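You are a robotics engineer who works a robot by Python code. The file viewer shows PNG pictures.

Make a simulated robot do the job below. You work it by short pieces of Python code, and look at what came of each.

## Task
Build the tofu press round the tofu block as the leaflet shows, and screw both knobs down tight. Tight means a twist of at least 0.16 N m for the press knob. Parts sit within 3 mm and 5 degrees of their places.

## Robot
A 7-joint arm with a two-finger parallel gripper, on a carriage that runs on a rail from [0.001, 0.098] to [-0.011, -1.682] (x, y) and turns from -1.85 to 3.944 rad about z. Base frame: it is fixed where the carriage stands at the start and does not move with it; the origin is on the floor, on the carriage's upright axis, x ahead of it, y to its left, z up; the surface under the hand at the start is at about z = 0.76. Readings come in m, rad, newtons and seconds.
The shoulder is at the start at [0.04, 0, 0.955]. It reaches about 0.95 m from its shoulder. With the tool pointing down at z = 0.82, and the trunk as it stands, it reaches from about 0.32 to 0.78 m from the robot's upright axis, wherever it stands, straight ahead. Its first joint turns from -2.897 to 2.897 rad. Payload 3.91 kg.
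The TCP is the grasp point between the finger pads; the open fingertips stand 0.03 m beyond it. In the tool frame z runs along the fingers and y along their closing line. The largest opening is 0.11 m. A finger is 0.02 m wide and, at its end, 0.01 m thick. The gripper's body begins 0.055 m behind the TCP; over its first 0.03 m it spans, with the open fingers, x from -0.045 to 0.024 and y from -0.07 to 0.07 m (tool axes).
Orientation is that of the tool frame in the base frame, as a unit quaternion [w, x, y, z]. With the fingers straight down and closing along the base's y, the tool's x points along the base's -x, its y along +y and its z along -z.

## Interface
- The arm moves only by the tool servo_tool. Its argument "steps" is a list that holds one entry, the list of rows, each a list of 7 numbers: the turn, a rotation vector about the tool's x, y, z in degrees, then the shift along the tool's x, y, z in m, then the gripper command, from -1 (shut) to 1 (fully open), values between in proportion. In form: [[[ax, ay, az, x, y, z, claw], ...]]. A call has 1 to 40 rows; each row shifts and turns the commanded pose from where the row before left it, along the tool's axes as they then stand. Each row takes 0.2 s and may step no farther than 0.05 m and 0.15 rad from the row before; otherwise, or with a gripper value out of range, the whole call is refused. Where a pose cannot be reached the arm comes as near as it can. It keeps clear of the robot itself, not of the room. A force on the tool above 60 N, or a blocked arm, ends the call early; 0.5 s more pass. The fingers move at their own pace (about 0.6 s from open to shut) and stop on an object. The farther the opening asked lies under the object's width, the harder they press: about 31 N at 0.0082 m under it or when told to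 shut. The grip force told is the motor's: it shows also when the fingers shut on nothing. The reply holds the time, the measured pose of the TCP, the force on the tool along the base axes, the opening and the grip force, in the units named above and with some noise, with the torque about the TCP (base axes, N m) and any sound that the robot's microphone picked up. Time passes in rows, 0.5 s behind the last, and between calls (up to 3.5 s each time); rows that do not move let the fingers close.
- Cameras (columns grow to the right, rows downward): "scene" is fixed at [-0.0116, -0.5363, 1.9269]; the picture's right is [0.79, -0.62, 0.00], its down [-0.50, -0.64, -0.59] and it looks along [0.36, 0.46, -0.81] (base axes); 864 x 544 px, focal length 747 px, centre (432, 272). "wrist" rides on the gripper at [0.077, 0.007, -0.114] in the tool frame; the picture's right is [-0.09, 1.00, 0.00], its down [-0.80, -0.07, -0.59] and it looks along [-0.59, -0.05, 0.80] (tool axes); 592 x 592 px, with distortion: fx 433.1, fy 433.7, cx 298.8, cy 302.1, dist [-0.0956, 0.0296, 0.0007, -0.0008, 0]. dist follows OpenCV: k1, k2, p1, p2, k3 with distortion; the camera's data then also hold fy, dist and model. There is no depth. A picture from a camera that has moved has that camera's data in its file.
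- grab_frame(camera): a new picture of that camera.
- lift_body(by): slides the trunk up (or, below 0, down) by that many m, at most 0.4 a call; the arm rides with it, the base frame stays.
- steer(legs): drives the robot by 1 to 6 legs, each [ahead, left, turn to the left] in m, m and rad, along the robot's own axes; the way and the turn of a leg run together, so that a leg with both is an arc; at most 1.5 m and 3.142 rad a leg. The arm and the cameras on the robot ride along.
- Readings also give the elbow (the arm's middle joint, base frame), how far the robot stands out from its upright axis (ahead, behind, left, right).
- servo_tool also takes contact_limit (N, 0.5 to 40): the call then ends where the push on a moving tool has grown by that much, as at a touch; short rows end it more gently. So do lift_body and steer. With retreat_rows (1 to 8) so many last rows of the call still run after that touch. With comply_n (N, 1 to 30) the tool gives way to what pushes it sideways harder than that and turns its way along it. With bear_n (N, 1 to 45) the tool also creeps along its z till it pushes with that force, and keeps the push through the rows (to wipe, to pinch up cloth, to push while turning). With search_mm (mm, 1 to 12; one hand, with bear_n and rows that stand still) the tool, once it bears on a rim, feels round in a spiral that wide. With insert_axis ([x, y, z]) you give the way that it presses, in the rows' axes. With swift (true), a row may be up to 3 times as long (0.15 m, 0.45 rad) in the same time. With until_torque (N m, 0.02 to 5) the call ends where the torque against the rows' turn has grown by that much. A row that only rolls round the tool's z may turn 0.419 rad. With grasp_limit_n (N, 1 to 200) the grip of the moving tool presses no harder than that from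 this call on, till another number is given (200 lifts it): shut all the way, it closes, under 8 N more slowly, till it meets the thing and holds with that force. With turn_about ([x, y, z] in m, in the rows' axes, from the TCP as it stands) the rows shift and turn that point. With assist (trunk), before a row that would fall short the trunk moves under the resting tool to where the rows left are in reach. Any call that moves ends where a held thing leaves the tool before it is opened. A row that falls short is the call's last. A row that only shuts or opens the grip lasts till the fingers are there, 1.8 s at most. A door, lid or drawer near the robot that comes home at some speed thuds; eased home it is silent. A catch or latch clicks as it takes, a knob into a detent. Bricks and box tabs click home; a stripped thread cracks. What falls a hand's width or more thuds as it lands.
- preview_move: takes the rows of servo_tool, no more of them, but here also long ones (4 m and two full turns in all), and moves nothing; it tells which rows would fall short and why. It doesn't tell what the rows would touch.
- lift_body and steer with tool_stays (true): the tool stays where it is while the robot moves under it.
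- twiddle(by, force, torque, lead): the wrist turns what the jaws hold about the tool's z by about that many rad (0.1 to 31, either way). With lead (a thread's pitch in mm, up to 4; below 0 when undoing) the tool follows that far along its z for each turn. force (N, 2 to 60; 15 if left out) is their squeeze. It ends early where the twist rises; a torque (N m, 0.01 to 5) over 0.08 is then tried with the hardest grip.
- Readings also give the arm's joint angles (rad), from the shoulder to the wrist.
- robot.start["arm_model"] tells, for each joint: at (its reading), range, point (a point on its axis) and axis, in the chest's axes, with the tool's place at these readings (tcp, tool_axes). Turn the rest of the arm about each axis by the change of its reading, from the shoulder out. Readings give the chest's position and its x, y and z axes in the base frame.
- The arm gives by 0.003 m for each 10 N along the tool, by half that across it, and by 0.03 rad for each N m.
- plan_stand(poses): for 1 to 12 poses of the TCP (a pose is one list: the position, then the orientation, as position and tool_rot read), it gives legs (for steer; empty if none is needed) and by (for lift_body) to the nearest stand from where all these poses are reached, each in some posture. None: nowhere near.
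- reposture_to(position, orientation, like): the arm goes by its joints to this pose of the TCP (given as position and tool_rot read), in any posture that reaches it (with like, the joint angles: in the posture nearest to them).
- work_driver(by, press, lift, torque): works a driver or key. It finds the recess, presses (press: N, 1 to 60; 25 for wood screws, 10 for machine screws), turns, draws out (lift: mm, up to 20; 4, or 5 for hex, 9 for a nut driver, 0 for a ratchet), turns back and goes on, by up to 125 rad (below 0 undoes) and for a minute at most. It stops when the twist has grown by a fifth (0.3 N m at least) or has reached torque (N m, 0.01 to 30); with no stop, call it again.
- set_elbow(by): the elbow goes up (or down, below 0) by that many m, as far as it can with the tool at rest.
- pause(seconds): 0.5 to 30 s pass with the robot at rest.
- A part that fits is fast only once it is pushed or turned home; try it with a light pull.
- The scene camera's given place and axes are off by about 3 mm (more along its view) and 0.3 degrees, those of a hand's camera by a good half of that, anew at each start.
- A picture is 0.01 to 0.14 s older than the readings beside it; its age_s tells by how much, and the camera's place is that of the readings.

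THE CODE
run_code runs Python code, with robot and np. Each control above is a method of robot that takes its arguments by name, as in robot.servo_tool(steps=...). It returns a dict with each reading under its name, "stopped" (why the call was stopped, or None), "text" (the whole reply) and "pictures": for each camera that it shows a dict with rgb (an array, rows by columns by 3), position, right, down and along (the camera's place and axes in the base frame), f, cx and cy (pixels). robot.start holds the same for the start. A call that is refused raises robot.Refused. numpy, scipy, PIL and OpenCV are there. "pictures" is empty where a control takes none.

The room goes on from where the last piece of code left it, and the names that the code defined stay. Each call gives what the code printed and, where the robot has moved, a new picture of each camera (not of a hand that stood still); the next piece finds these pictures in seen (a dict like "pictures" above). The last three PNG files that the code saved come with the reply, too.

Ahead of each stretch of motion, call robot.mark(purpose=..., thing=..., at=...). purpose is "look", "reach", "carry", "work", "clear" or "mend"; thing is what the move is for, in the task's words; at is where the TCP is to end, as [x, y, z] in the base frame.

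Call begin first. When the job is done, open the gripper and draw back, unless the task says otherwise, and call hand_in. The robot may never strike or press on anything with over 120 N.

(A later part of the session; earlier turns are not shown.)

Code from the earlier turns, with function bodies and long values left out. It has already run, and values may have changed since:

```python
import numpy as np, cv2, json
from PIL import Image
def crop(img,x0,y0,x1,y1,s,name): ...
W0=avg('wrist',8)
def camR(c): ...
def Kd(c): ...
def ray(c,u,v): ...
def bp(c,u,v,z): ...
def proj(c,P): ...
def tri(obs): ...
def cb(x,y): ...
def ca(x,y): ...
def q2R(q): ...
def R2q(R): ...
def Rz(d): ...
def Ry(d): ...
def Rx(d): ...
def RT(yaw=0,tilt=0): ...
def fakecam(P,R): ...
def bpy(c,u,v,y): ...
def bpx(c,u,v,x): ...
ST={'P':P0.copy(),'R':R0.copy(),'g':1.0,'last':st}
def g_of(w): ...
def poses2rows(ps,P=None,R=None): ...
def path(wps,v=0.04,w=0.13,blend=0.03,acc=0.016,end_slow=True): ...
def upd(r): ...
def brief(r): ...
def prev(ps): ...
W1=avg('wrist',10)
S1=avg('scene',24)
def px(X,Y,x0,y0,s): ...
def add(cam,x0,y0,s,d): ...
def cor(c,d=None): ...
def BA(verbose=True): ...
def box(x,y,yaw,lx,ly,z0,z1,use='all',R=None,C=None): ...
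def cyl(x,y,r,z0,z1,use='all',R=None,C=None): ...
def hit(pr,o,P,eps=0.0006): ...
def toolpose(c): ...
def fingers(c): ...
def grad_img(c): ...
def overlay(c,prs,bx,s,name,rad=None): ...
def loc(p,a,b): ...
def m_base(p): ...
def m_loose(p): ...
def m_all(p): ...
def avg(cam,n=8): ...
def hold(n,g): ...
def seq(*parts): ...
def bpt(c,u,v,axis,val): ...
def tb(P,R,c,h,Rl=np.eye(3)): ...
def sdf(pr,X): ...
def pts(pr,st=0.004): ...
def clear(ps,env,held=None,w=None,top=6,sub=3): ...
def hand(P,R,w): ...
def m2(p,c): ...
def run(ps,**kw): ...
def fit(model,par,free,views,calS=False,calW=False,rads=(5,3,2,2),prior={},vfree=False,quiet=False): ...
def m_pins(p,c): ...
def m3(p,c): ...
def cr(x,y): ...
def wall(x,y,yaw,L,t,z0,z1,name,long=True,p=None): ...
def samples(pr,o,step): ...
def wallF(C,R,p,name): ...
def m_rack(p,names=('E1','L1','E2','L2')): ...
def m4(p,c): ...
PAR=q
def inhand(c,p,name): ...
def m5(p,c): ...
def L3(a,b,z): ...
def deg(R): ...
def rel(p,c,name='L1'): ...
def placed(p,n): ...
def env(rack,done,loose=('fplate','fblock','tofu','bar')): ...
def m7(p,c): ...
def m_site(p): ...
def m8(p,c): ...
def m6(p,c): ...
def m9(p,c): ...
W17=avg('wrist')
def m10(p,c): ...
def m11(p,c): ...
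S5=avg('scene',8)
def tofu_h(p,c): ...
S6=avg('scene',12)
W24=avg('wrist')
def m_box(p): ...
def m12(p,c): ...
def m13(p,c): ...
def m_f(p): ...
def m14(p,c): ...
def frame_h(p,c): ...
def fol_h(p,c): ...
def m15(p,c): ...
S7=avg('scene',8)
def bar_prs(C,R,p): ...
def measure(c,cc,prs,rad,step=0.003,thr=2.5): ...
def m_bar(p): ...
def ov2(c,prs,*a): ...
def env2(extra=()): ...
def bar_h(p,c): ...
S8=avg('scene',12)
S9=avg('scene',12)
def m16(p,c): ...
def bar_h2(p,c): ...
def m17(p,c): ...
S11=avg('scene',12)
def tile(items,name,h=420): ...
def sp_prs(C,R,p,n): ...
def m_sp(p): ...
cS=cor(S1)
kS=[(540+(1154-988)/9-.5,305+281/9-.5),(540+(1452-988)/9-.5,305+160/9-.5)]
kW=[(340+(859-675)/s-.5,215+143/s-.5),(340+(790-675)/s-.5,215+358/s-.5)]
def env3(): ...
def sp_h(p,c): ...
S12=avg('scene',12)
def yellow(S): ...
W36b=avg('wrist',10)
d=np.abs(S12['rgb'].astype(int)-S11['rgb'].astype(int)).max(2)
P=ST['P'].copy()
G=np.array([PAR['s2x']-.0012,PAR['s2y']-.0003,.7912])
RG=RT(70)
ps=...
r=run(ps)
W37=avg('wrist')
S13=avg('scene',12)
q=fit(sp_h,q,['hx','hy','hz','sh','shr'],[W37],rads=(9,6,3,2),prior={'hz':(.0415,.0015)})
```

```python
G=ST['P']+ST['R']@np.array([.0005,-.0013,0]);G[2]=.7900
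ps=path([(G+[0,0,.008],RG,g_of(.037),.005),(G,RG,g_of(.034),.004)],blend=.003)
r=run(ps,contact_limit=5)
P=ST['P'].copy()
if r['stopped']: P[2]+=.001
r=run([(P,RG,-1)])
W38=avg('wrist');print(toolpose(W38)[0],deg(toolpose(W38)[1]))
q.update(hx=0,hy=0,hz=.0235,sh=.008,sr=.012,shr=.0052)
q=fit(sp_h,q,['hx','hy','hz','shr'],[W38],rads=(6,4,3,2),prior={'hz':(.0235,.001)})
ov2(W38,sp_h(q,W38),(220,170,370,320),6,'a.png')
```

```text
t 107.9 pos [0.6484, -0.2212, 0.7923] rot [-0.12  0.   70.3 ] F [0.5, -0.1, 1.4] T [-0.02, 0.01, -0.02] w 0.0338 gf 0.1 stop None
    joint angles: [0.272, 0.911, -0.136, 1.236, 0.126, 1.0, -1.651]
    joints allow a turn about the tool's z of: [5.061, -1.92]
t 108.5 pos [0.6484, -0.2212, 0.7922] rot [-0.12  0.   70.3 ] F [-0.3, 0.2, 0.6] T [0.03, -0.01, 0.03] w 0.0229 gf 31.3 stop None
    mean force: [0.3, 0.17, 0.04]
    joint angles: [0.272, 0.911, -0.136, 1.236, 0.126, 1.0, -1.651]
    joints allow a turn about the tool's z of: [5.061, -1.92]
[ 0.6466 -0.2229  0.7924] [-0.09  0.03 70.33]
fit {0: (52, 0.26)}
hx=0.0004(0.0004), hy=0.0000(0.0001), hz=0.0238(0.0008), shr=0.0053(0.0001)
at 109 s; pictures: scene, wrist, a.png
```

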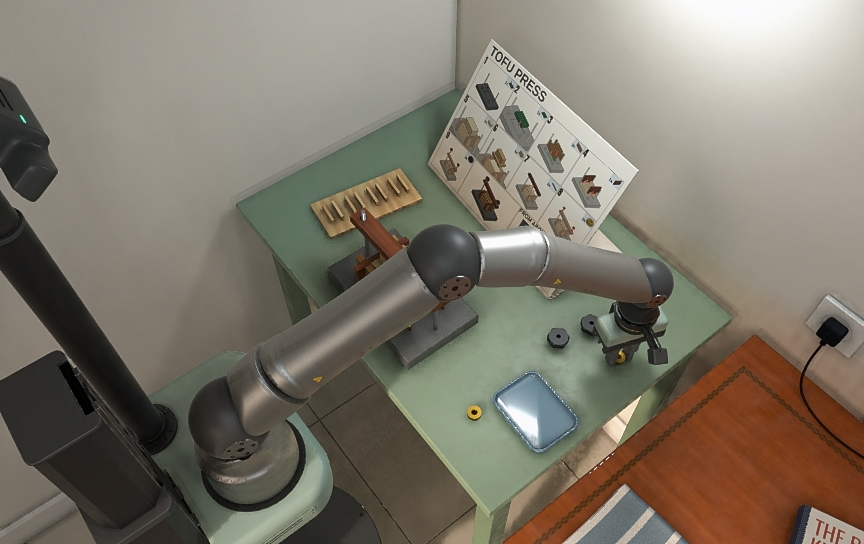

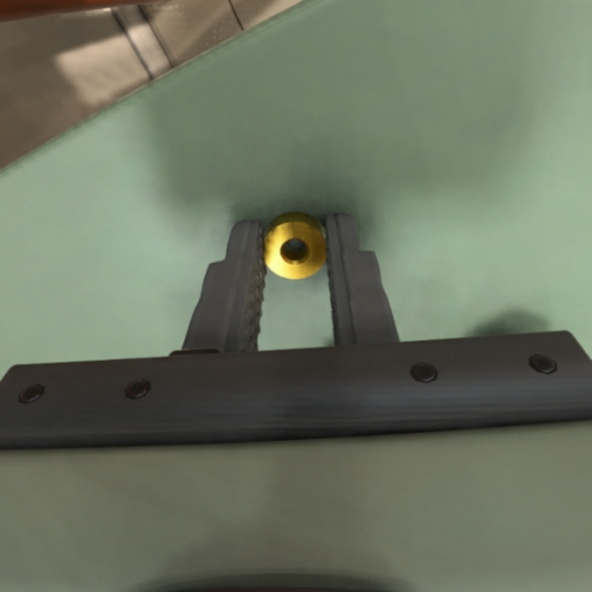

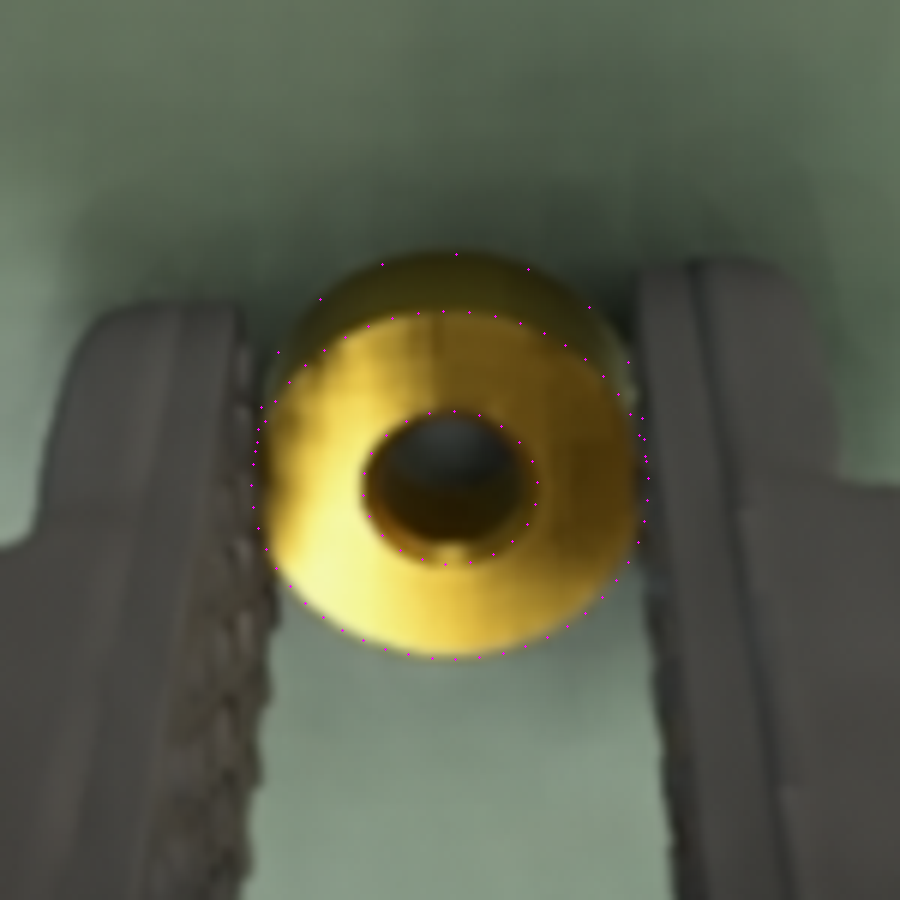

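```python
ROD={1:np.array([.4195,.0144,0]),2:np.array([.4207,.2230,0])}
T=ROD[2]+[0,.0004,0];RB=RT(90);P=ST['P'].copy()
ps=path([(P+[-.005,.01,.09],RG,-1,.03),((.52,.0,.975),RT(82),-1),(T+[.008,-.02,1.0],RB,-1),(T+[0,0,.985],RB,-1,.012)],blend=.035)
clear(ps,env3(),w=.023,top=4)
robot.mark(purpose='carry',thing='washer',at=(T+[0,0,.933]).tolist())
r=run(ps)
W39=avg('wrist');print(toolpose(W39)[0],deg(toolpose(W39)[1]))
def m_top(p):
    d=m_box(p);d['grid']['use']='none';d['plate']['use']='top'
    C=np.array([*loc(p,p['bdx'],p['bdy']),p['zb']+p['btop']]);R=Rz(p['b_yaw']+p['bd_yaw'])
    d['bar']=dict(t='b',C=C-R[:,2]*.0086,R=R,h=np.array([.0333,p['rly'],.014])/2,use='top')
    d['fblock']=box(p['bx'],p['by'],p['b_yaw'],.029,.071,.852,.883,'none');d['fplate']=box(p['bx'],p['by'],p['b_yaw'],.059,.091,.842,.852,'none')
    for s in(-1,1):
        d['rod%d'%s]=cyl(*loc(p,0,s*p['rody']),.0038,p['zb'],p['zb']+p['rodh']-.001,'none')
        d['tip%d'%s]=dict(cyl(*loc(p,0,s*p['rody']),p['tipr'],p['zb']+p['rodh']-1e-4,p['zb']+p['rodh'],'top'),ghost=1)
        d['ch%d'%s]=dict(t='c',C=C+R[:,1]*s*p['holey'],R=R,h=np.array([.0065,.0065,5e-5]),use='top',ghost=1)
    return d
q.update(bdx=0,bdy=0,btop=.1115,bd_yaw=0,tipr=.0031,rly=.2485,blx=.1583,zb=.7895,rodh=.1277,L1dx=-.0003,L2dx=-.0007,E2dx=-.0007,E1dx=-.0005,E2dy=-.0002,E1dy=0,dzw=.002,E1dz=-.001,E2dz=-.001)
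def m18(p,c):
    d=m_top(p);d.update({k:dict(v,use='none') for k,v in sp_h(p,c).items()});return d
overlay(W39,m18(q,W39),(120,0,470,330),4,'a.png');crop(W39['rgb'],240,150,350,290,8,'b.png')
```

```text
n 19 clear: []
t 112.7 pos [0.4207, 0.2245, 0.9869] rot [-0.38  0.13 90.16] F [-0.6, 0.1, -0.9] T [-0.04, 0.0, 0.04] w 0.0229 gf 31.0 stop None
    joint angles: [-0.372, 0.182, 0.185, 1.866, -0.044, 1.1, -1.0]
    joints allow a turn about the tool's z of: [4.014, -2.094]
[0.4206 0.2233 0.9875] [-0.23  0.19 90.16]
at 113 s; pictures: scene, wrist, a.png, b.png
```

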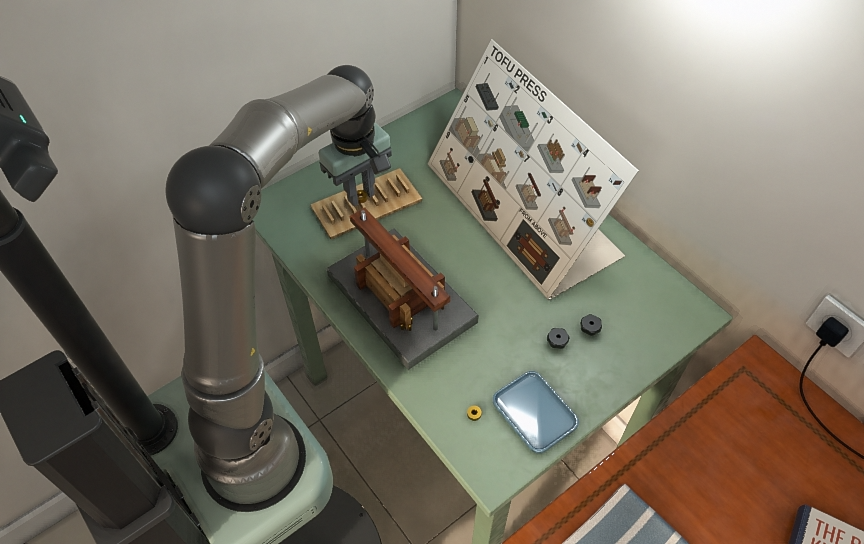

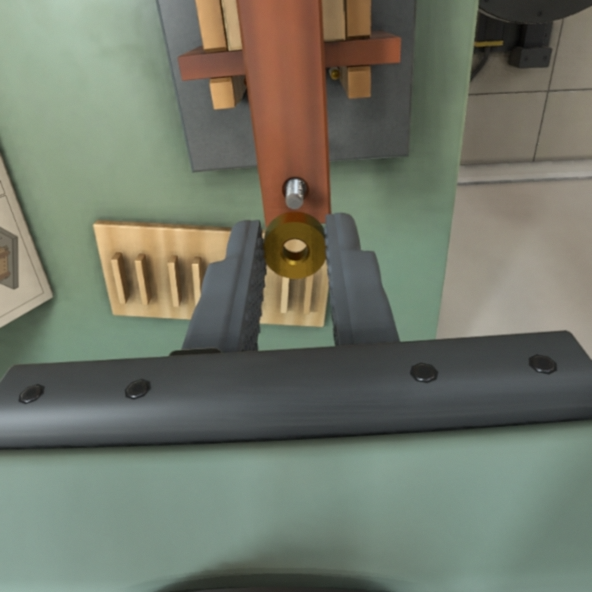

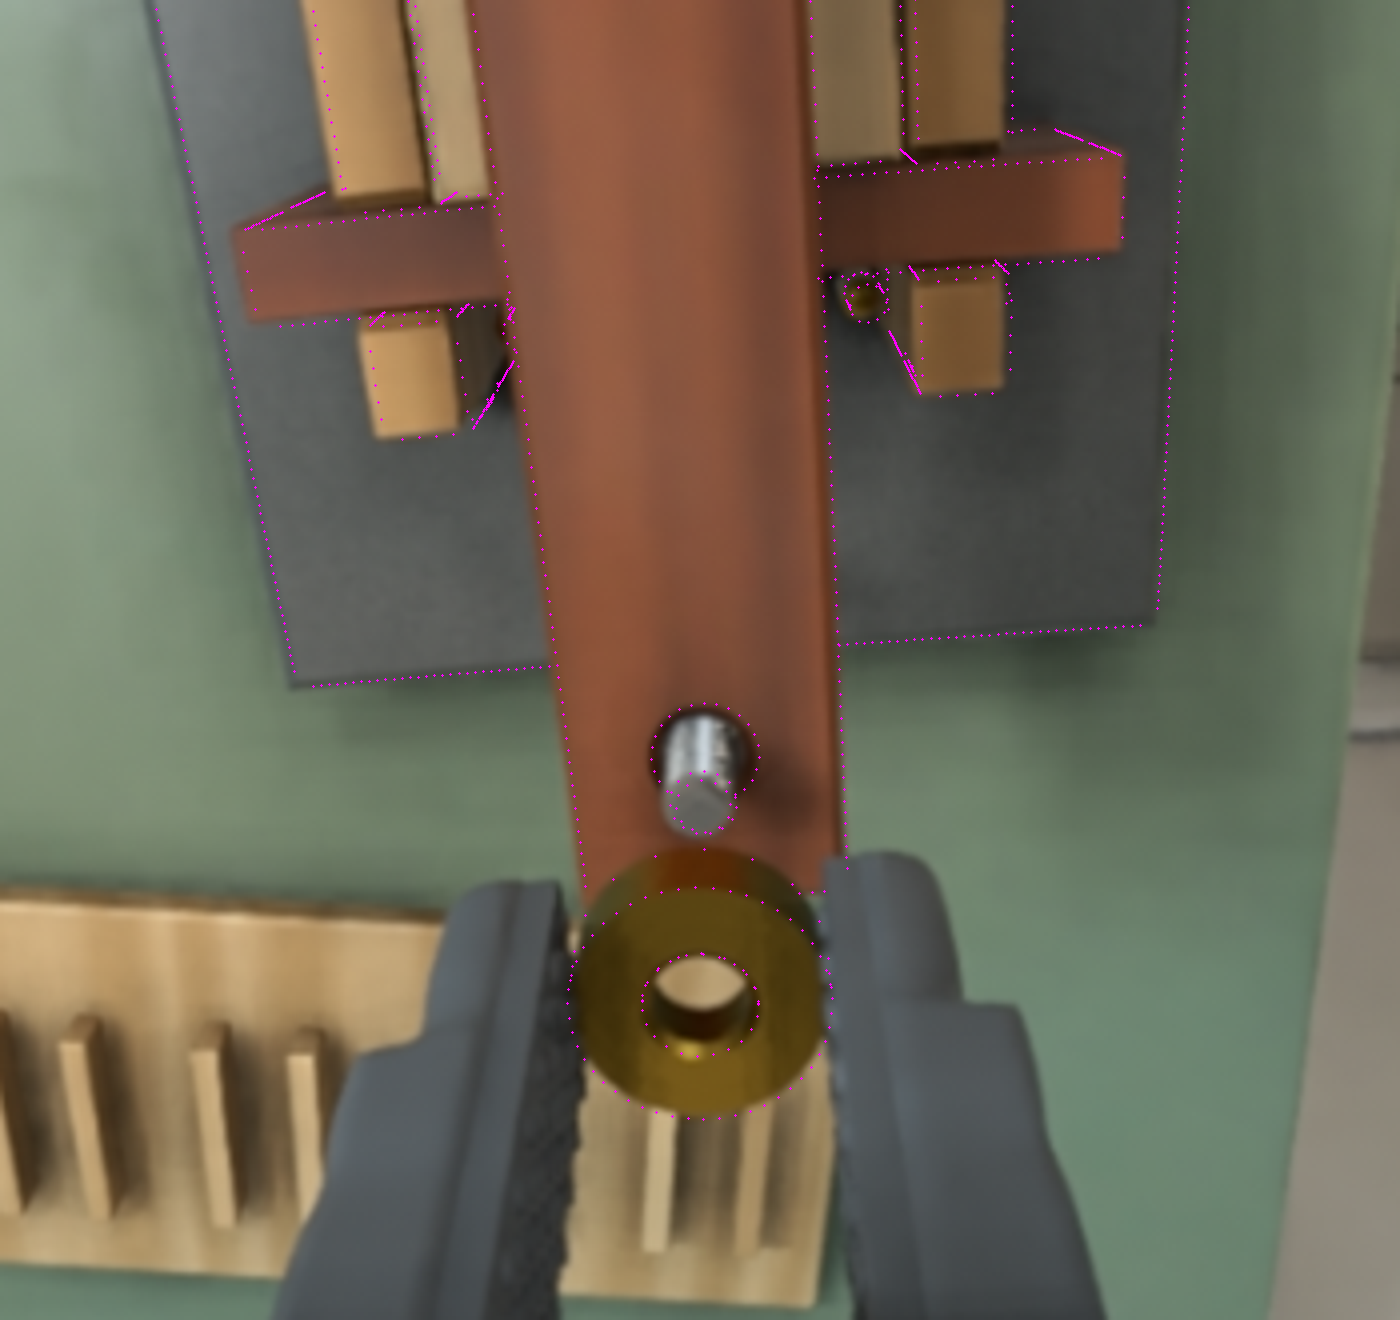

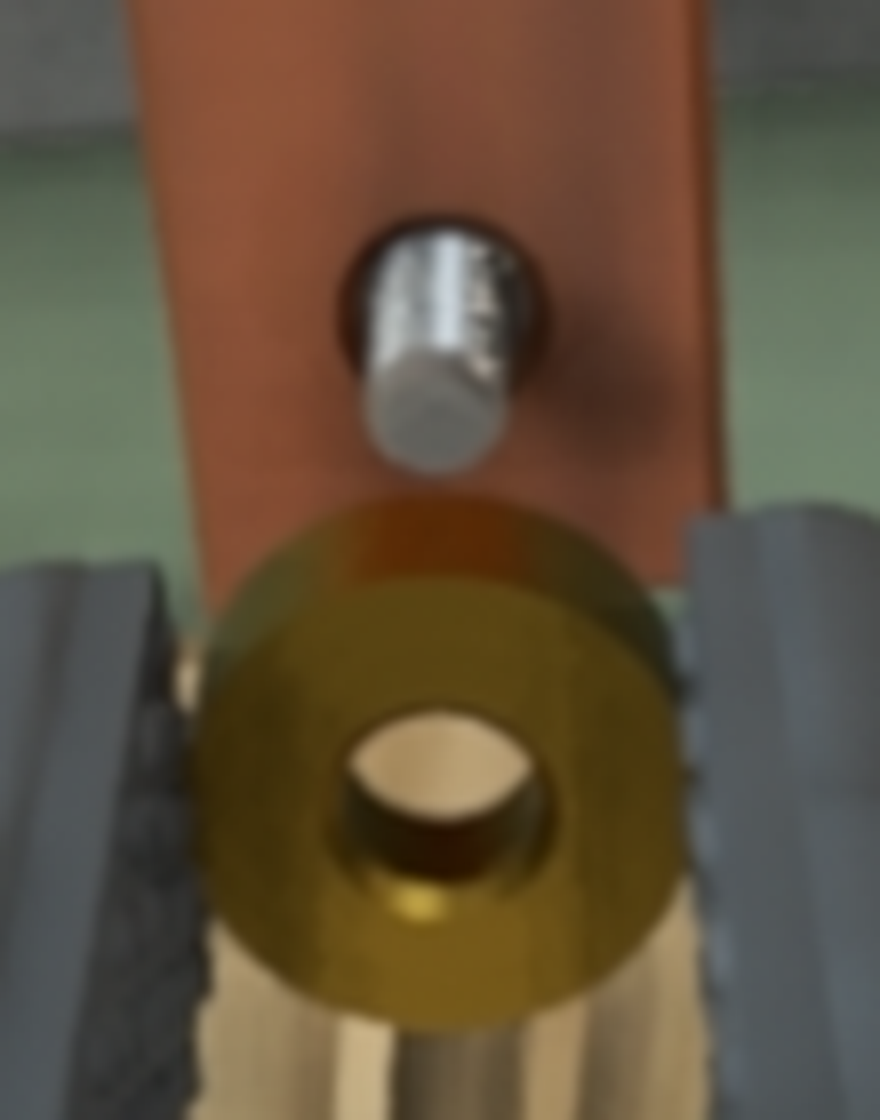

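```python
cc=cor(W39);C,Rw=frame_h(q,W39);Cb=C-Rw[:,2]*.008
rod=bp(cc,*px(437,421,240,150,8),.9172);print('rod',rod,'washer',Cb,'d',rod-Cb)
d=(rod-Cb)[:2]
assert np.abs(d).max()<.003
T=np.r_[ST['P'][:2]+d+[-.0004,0],0]
ps=path([(T+[0,0,.975],RB,-1,.006),(T+[0,0,.953],RB,-1,.005),(T+[0,0,.926],RB,-1,.003)],blend=.003,end_slow=False)
r=run(ps,contact_limit=5);print(ST['P'])
W40=avg('wrist');crop(W40['rgb'],220,150,370,300,6,'b.png')
```

```text
rod [0.4215 0.2232 0.9172] washer [0.4206 0.2227 0.9558] d [ 0.0009  0.0005 -0.0386]
t 116.3 pos [0.423, 0.2245, 0.9299] rot [-0.38  0.25 90.  ] F [0.5, -0.7, 2.6] T [-0.03, 0.01, 0.01] w 0.0229 gf 30.9 stop None
    joint angles: [-0.419, 0.25, 0.134, 1.95, -0.049, 0.948, -0.997]
    joints allow a turn about the tool's z of: [4.189, -2.094]
[0.4212 0.2239 0.926 ]
at 116 s; pictures: scene, wrist, b.png
```

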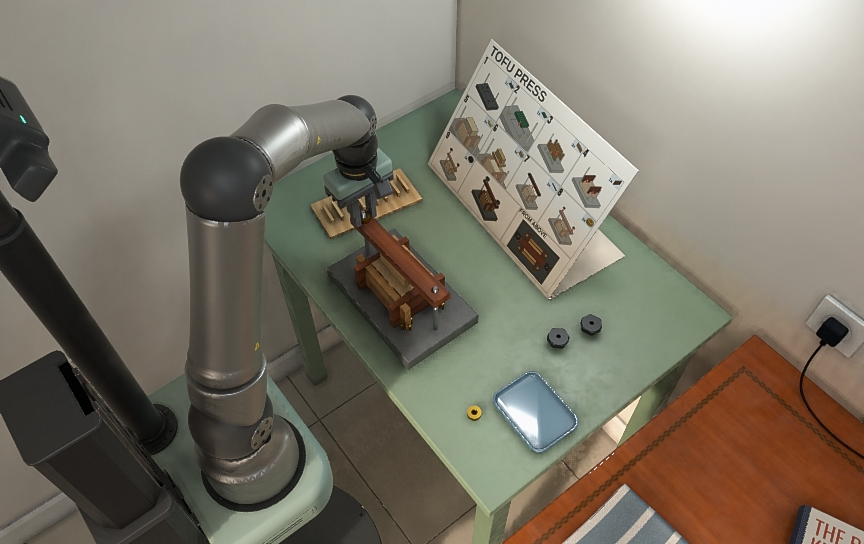

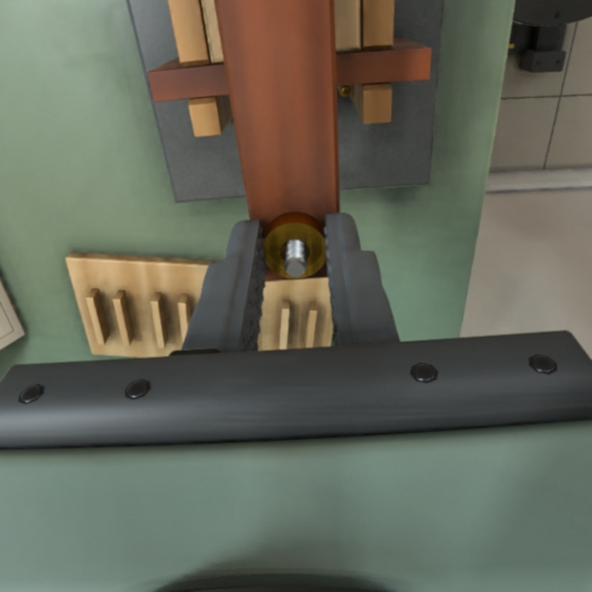

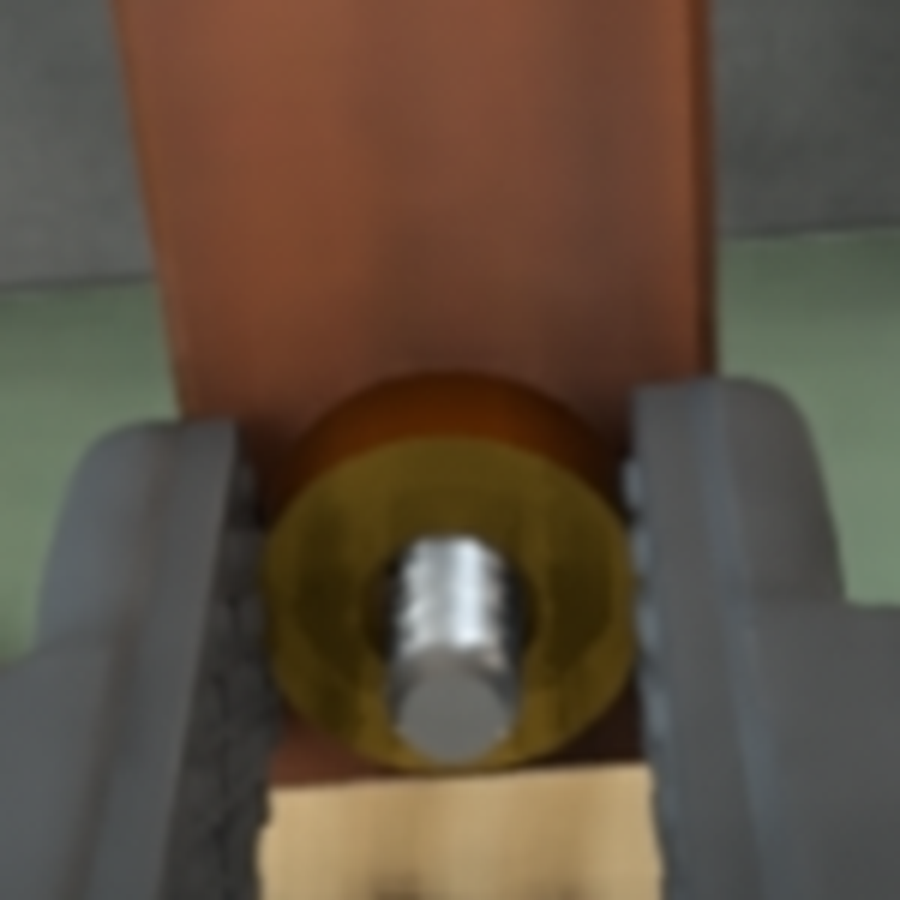

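```python
P=ST['P']+[-.0005,0,.0048];go=g_of(.036)
robot.mark(purpose='clear',thing='washer',at=P.tolist())
r=run([(ST['P']+[0,0,.0025],RB,-1),(P,RB,-1),(P,RB,go)])
S14=avg('scene',12);print(yellow(S14))
qs=dict(PAR);a=bp(cor(S14),474,412.5,.768);qs.update(s1x=a[0],s1y=a[1],zt=.7594)
qs=fit(lambda p:{k:v for k,v in m_sp(p).items() if k[:2]=='s1'},qs,['s1x','s1y'],[S14],rads=(5,3,2))
G=np.array([qs['s1x']-.0005,qs['s1y']+.0003,.7900]);RG=RT(90)
ps=path([(P+[0,0,.045],None,go,.03),((.395,.08,.98),RB,g_of(.04)),((.375,-.06,.95),RG,g_of(.04)),(G+[0,.003,.075],RG,g_of(.04)),(G+[0,0,.019],RG,g_of(.038),.025)],blend=.035)
E=env3();clear(ps,E,top=6);clear([(G,RG,g_of(.036))],{'dish':E['dish']},sub=1)
ov2(S14,m_sp(qs),(450,380,530,440),10,'a.png');crop(S14['rgb'],330,180,470,340,7,'b.png')
```

```text
t 117.2 pos [0.4209, 0.2251, 0.9322] rot [-0.25  0.25 90.16] F [-0.7, -0.6, -0.3] T [0.02, 0.02, -0.01] w 0.0357 gf 0.0 stop None
    joint angles: [-0.417, 0.244, 0.134, 1.946, -0.045, 0.956, -0.998]
    joints allow a turn about the tool's z of: [4.189, -2.094]
[([363.0, 215.0], 48), ([589.0, 222.0], 23), ([474.0, 413.0], 115)]
fit {0: (49, 0.12)}
s1x=0.3772(0.0002), s1y=-0.1450(0.0002)
n 16 clear: [(('tip-1', 'bar'), np.float64(3.7), 0), (('tip1', 'bar'), np.float64(3.8), 0), (('tip-1', 'dish'), np.float64(7.9), 15), (('tip-1', 'rod1'), np.float64(14.6), 0), (('tip1', 'rod1'), np.float64(15.1), 0), (('tip-1', 'rod-1'), np.float64(16.1), 8)]
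n 1 clear: [(('tip-1', 'dish'), np.float64(7.8), 0), (('fin-1', 'dish'), np.float64(12.3), 0), (('body', 'dish'), np.float64(70.0), 0)]
at 117 s; pictures: scene, wrist, a.png, b.png
```

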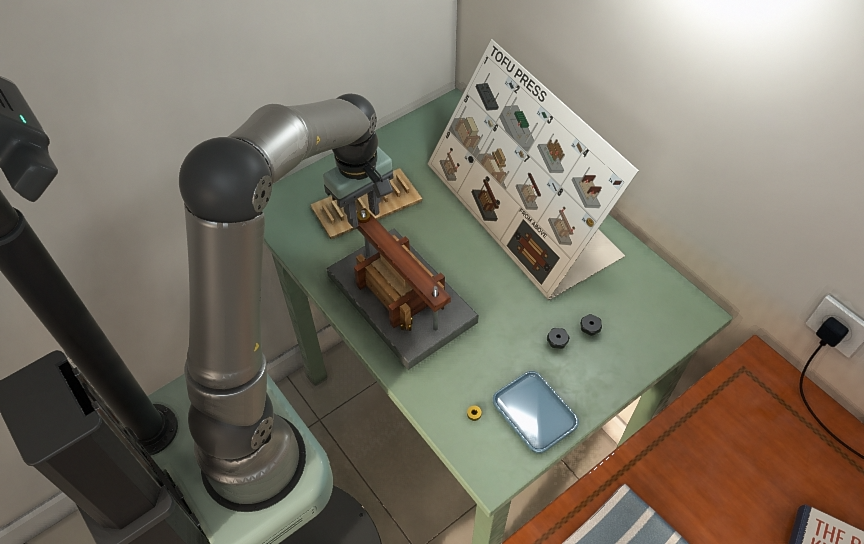

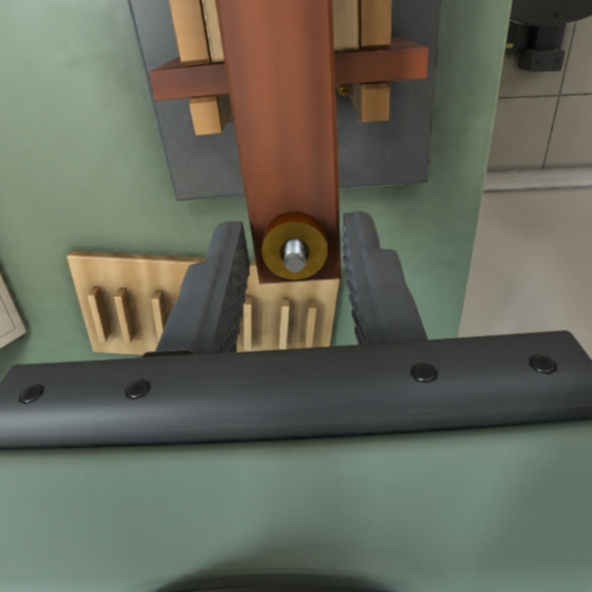

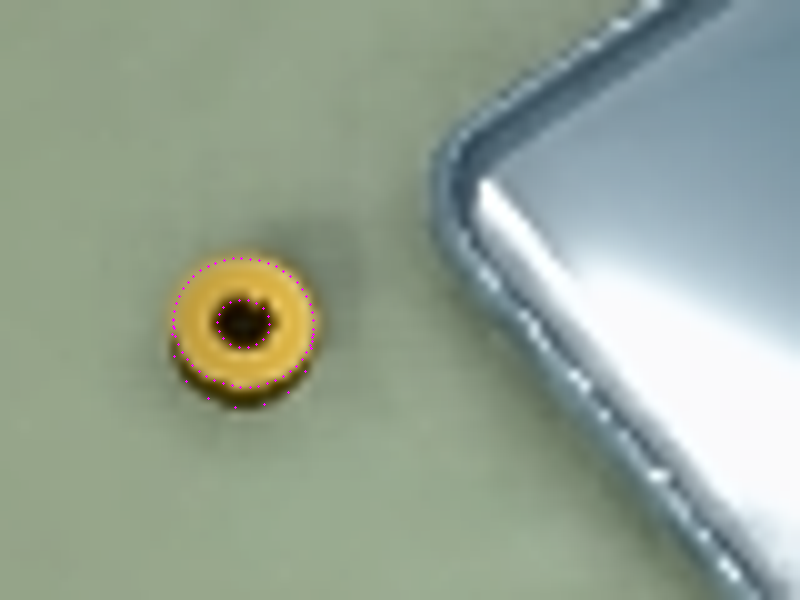

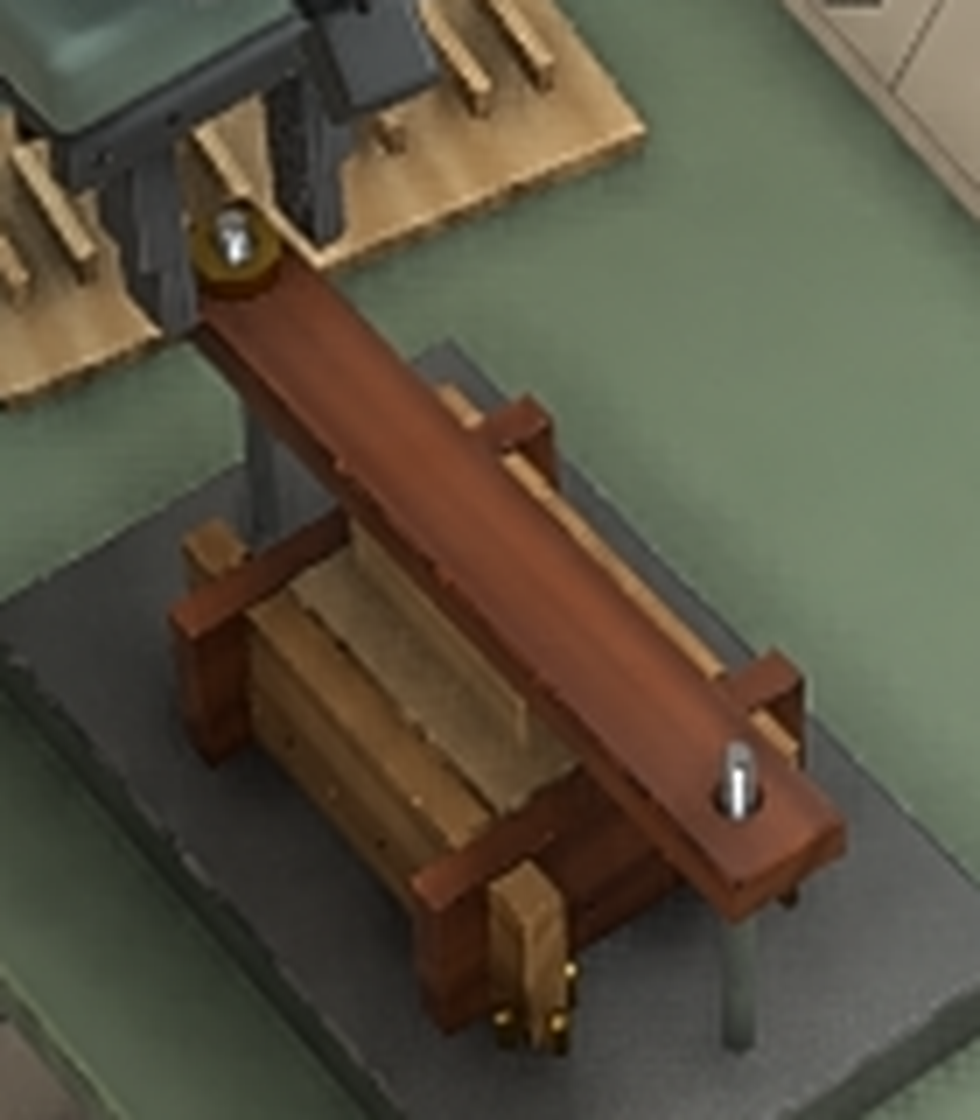

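```python
ps=path([(P+[0,0,.045],None,go,.03),((.39,.08,.985),RB,g_of(.04)),((.375,-.06,.96),RG,g_of(.04)),(G+[0,.003,.075],RG,g_of(.04)),(G+[0,0,.019],RG,g_of(.037),.025)],blend=.035)
robot.mark(purpose='reach',thing='second washer',at=G.tolist())
r=run(ps)
W41=avg('wrist');print(toolpose(W41)[0],deg(toolpose(W41)[1]))
q.update(hx=0,hy=0,hz=.0425)
q=fit(sp_h,q,['hx','hy','hz'],[W41],rads=(9,6,3,2),prior={'hz':(.0425,.001)})
ov2(W41,sp_h(q,W41),(220,130,370,280),6,'a.png')
```

```text
t 121.0 pos [0.3796, -0.1447, 0.8116] rot [-0.13  0.   90.  ] F [1.1, 0.1, 1.0] T [0.01, -0.02, 0.0] w 0.0366 gf 0.0 stop None
    joint angles: [0.169, 0.316, -0.258, 2.299, 0.157, 0.541, -2.124]
    joints allow a turn about the tool's z of: [6.109, -2.094]
[ 0.3763 -0.1451  0.8111] [ 0.06 -0.1  90.17]
fit {0: (56, 0.73)}
hx=0.0014(0.0004), hy=-0.0001(0.0001), hz=0.0433(0.0009)
at 121 s; pictures: scene, wrist, a.png
```

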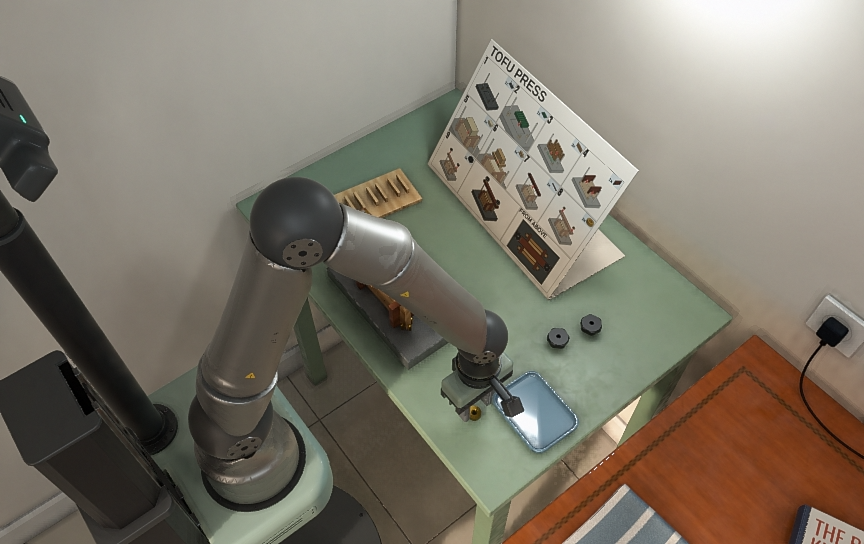

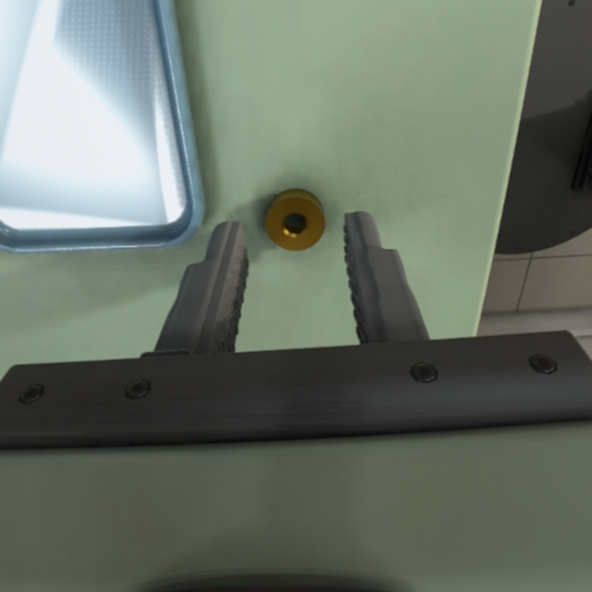

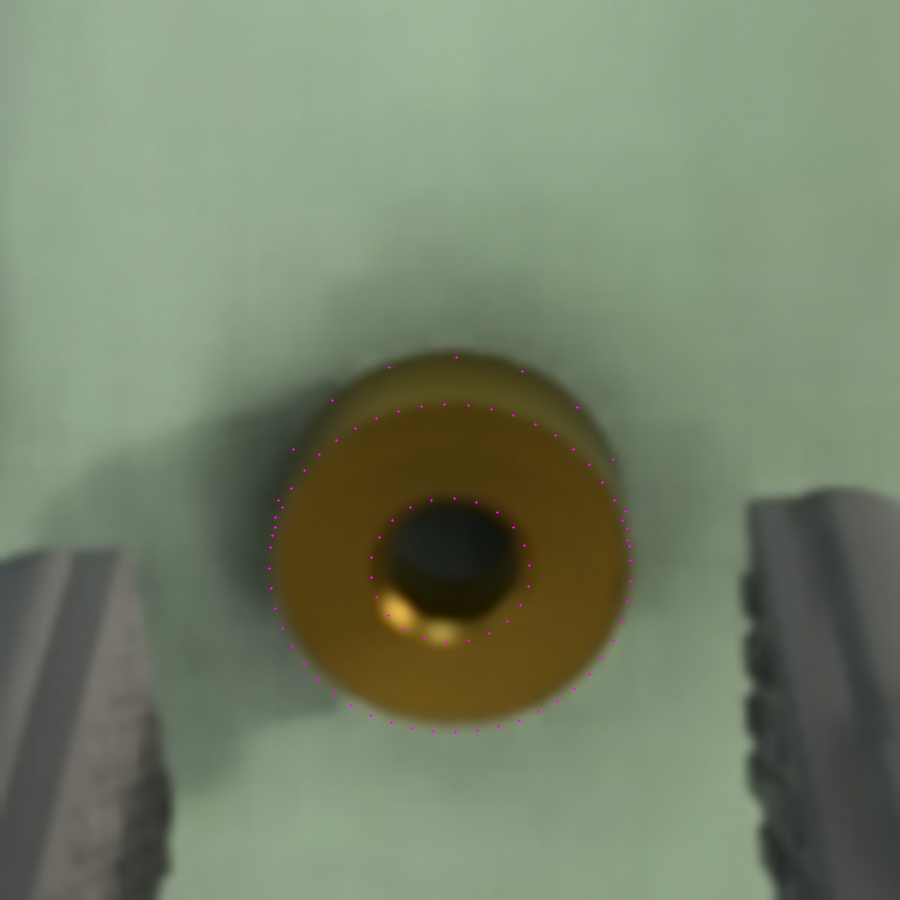

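```python
G=ST['P']+ST['R']@np.array([.0017,0,0]);G[2]=.7900
ps=path([(G+[0,0,.008],RG,g_of(.036),.005),(G,RG,g_of(.033),.004)],blend=.003)
r=run(ps,contact_limit=5)
P=ST['P'].copy()
if r['stopped']: P[2]+=.001
r=run([(P,RG,-1)])
assert .02<r['gripper_width']<.026
T=ROD[1]+[0,.0003,0]
ps=path([(P+[0,.003,.10],RG,-1,.03),((.40,-.07,.98),RB,-1),(T+[-.002,-.012,.997],RB,-1),(T+[0,0,.985],RB,-1,.012)],blend=.035)
clear(ps,env3(),w=.023,top=4)
robot.mark(purpose='carry',thing='second washer',at=(T+[0,0,.933]).tolist())
r=run(ps)
W42=avg('wrist');print(toolpose(W42)[0],deg(toolpose(W42)[1]))
q.update(hx=0,hy=0,hz=.0238,sr=.0118)
q=fit(sp_h,q,['hx','hy','hz'],[W42],rads=(6,4,3,2),prior={'hz':(.0238,.0005)})
overlay(W42,m18(q,W42),(240,150,350,290),8,'a.png');crop(W42['rgb'],240,150,350,290,8,'b.png')
```

```text
t 122.6 pos [0.3777, -0.1455, 0.7918] rot [ 0.    0.13 90.  ] F [-0.4, 0.1, -0.1] T [0.05, -0.03, 0.02] w 0.0326 gf 0.1 stop None
    joint angles: [0.195, 0.363, -0.237, 2.306, 0.182, 0.489, -2.15]
    joints allow a turn about the tool's z of: [6.109, -2.094]
t 123.2 pos [0.3777, -0.1455, 0.7917] rot [ 0.    0.13 90.  ] F [0.3, 0.4, -0.2] T [0.0, 0.0, 0.0] w 0.0224 gf 31.5 stop None
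    mean force: [0.23, -0.01, -0.23]
    joint angles: [0.195, 0.363, -0.237, 2.306, 0.182, 0.489, -2.15]
    joints allow a turn about the tool's z of: [6.109, -2.094]
n 12 clear: [(('tip-1', 'dish'), np.float64(14.3), 0), (('fin-1', 'dish'), np.float64(18.1), 0), (('body', 'dish'), np.float64(73.6), 0)]
t 126.0 pos [0.4201, 0.0161, 0.9869] rot [-0.13  0.   90.  ] F [0.3, -0.3, -1.0] T [-0.01, 0.01, -0.01] w 0.0224 gf 30.2 stop None
    joint angles: [-0.106, 0.024, -0.066, 2.053, 0.002, 1.063, -1.532]
    joints allow a turn about the tool's z of: [4.538, -1.396]
[0.4209 0.0163 0.9871] [ 0.06  0.01 90.03]
fit {0: (46, 0.82)}
hx=-0.0000(0.0003), hy=-0.0002(0.0001), hz=0.0239(0.0005)
at 126 s; pictures: scene, wrist, a.png, b.png
```

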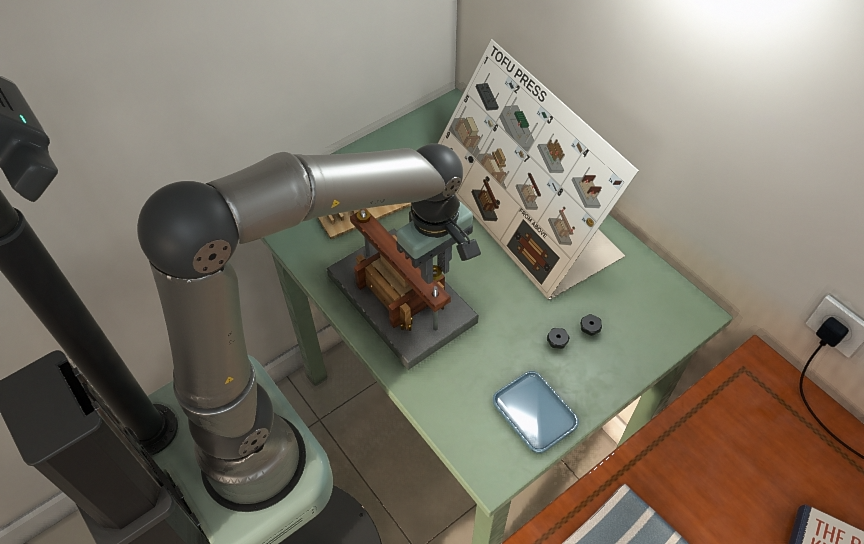

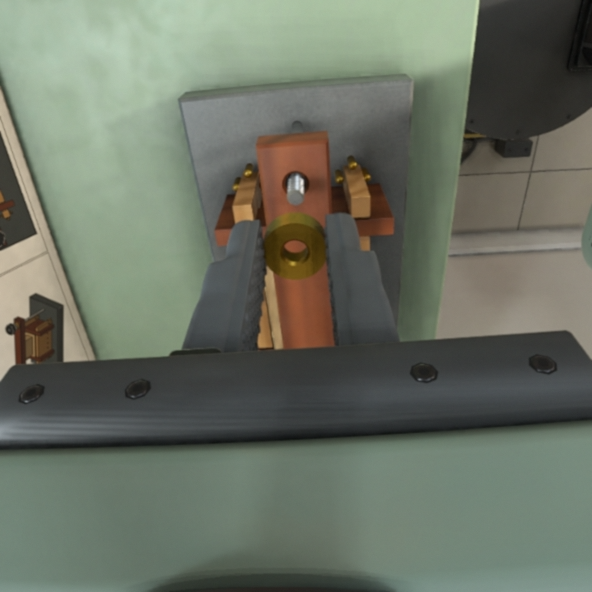

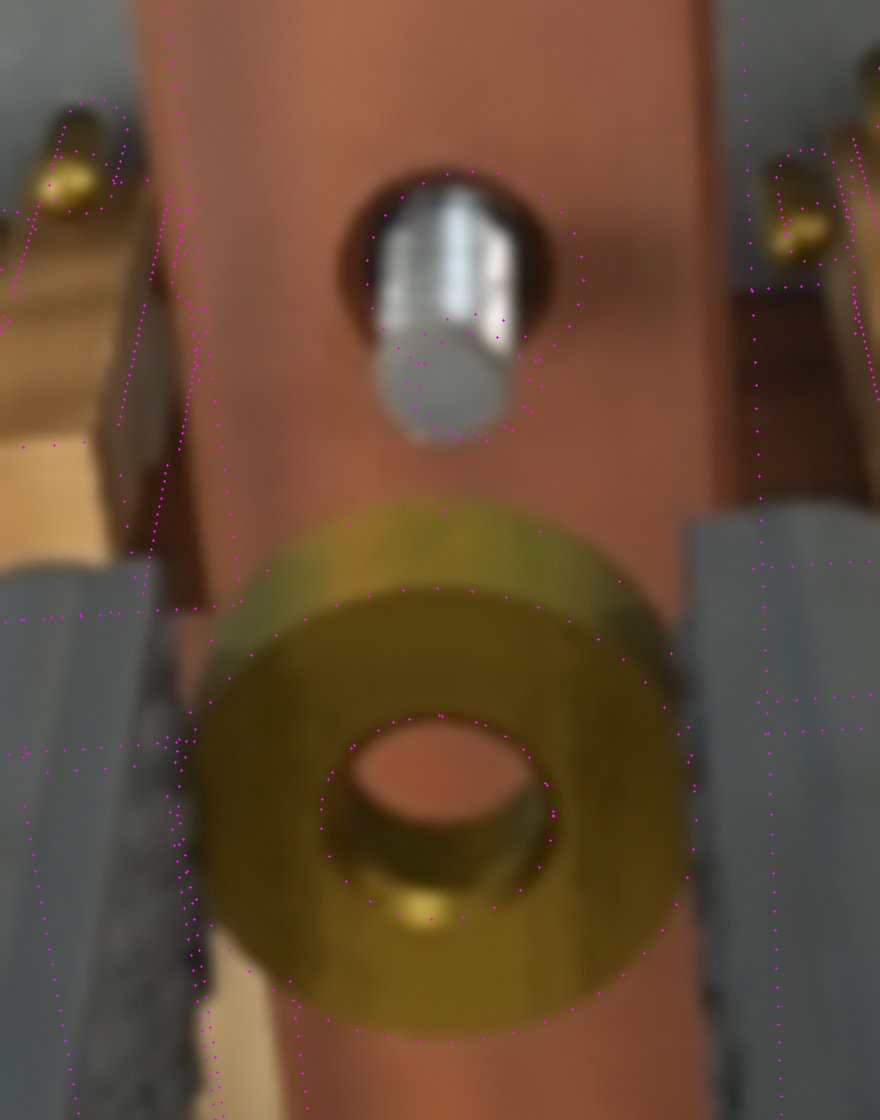

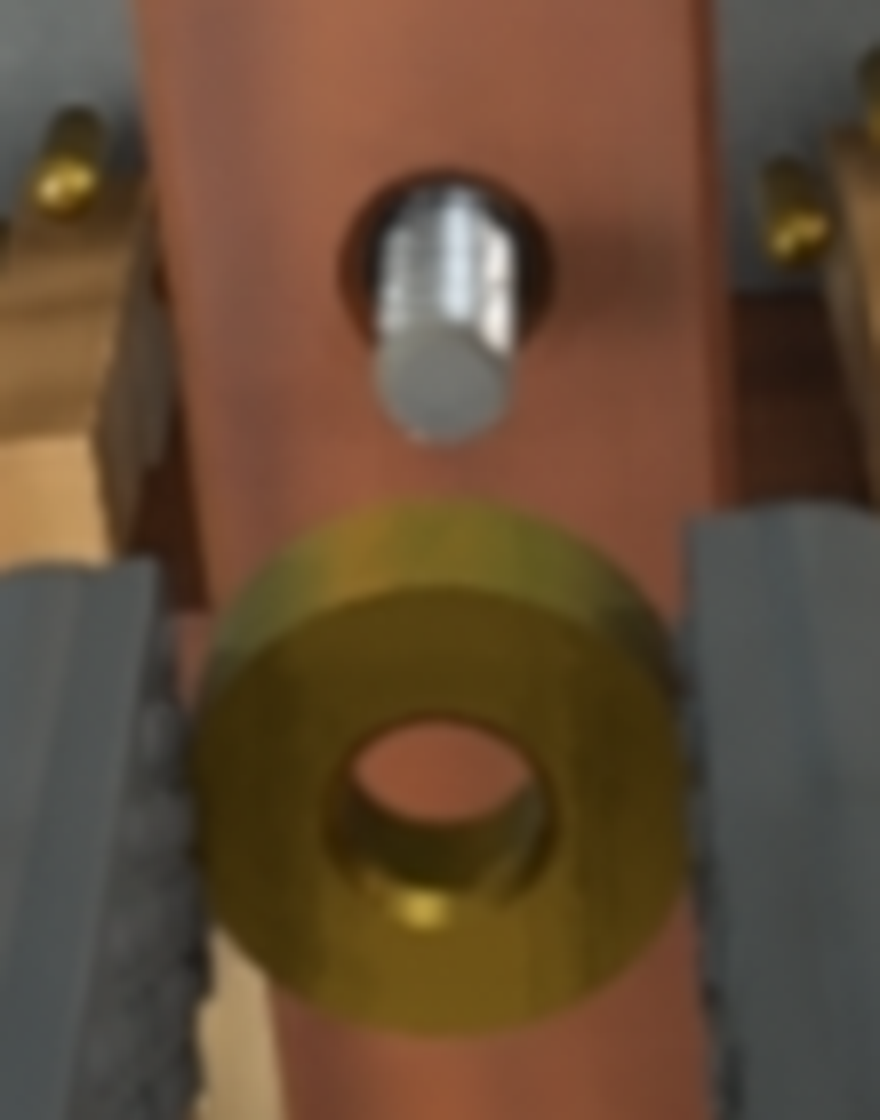

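```python
cc=cor(W42);C,Rw=frame_h(q,W42);Cb=C-Rw[:,2]*.008
rod=bp(cc,*px(442,390,240,150,8),.9172);print('rod',rod,'washer',Cb,'d',rod-Cb)
d=(rod-Cb)[:2]
assert np.abs(d).max()<.003
T=np.r_[ST['P'][:2]+d+[-.0006,0],0]
ps=path([(T+[0,0,.975],RB,-1,.006),(T+[0,0,.953],RB,-1,.005),(T+[0,0,.9305],RB,-1,.003)],blend=.003)
r=run(ps,contact_limit=5);print(ST['P'])
W43=avg('wrist');crop(W43['rgb'],220,150,370,300,6,'b.png')
s1=340/110
k1=tri([(cS,*kS[0]),(cor(W0),*kW[0]),(cor(W24),429/4.5-.5,270+305/4.5-.5),(cor(W17),60+(444-216)/6.8-.5,320+263/6.8-.5)]);print(k1)
k2=tri([(cS,*kS[1]),(cor(W0),*kW[1]),(cor(W1),53/s1-.5,236/s1-.5)]);print(k2)
```

```text
rod [0.4212 0.0145 0.9172] washer [0.421  0.0163 0.9552] d [ 0.0001 -0.0018 -0.038 ]
t 129.2 pos [0.4203, 0.0125, 0.9321] rot [ 0.   -0.13 90.  ] F [0.0, -0.4, 0.6] T [-0.02, 0.01, 0.02] w 0.0224 gf 30.7 stop None
    joint angles: [-0.099, 0.094, -0.068, 2.142, 0.009, 0.906, -1.546]
    joints allow a turn about the tool's z of: [4.538, -1.396]
[0.419  0.0129 0.9305]
(array([ 0.5854, -0.1301,  0.7778]), [array([0.3, 0.9]), array([0.1, 0.3]), array([1.8, 1.1]), array([0.8, 1.2])])
(array([ 0.6521, -0.1461,  0.7784]), [array([0.3, 0.5]), array([1., 1.]), array([-0.5, -0.8])])
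at 129 s; pictures: scene, wrist, b.png
```

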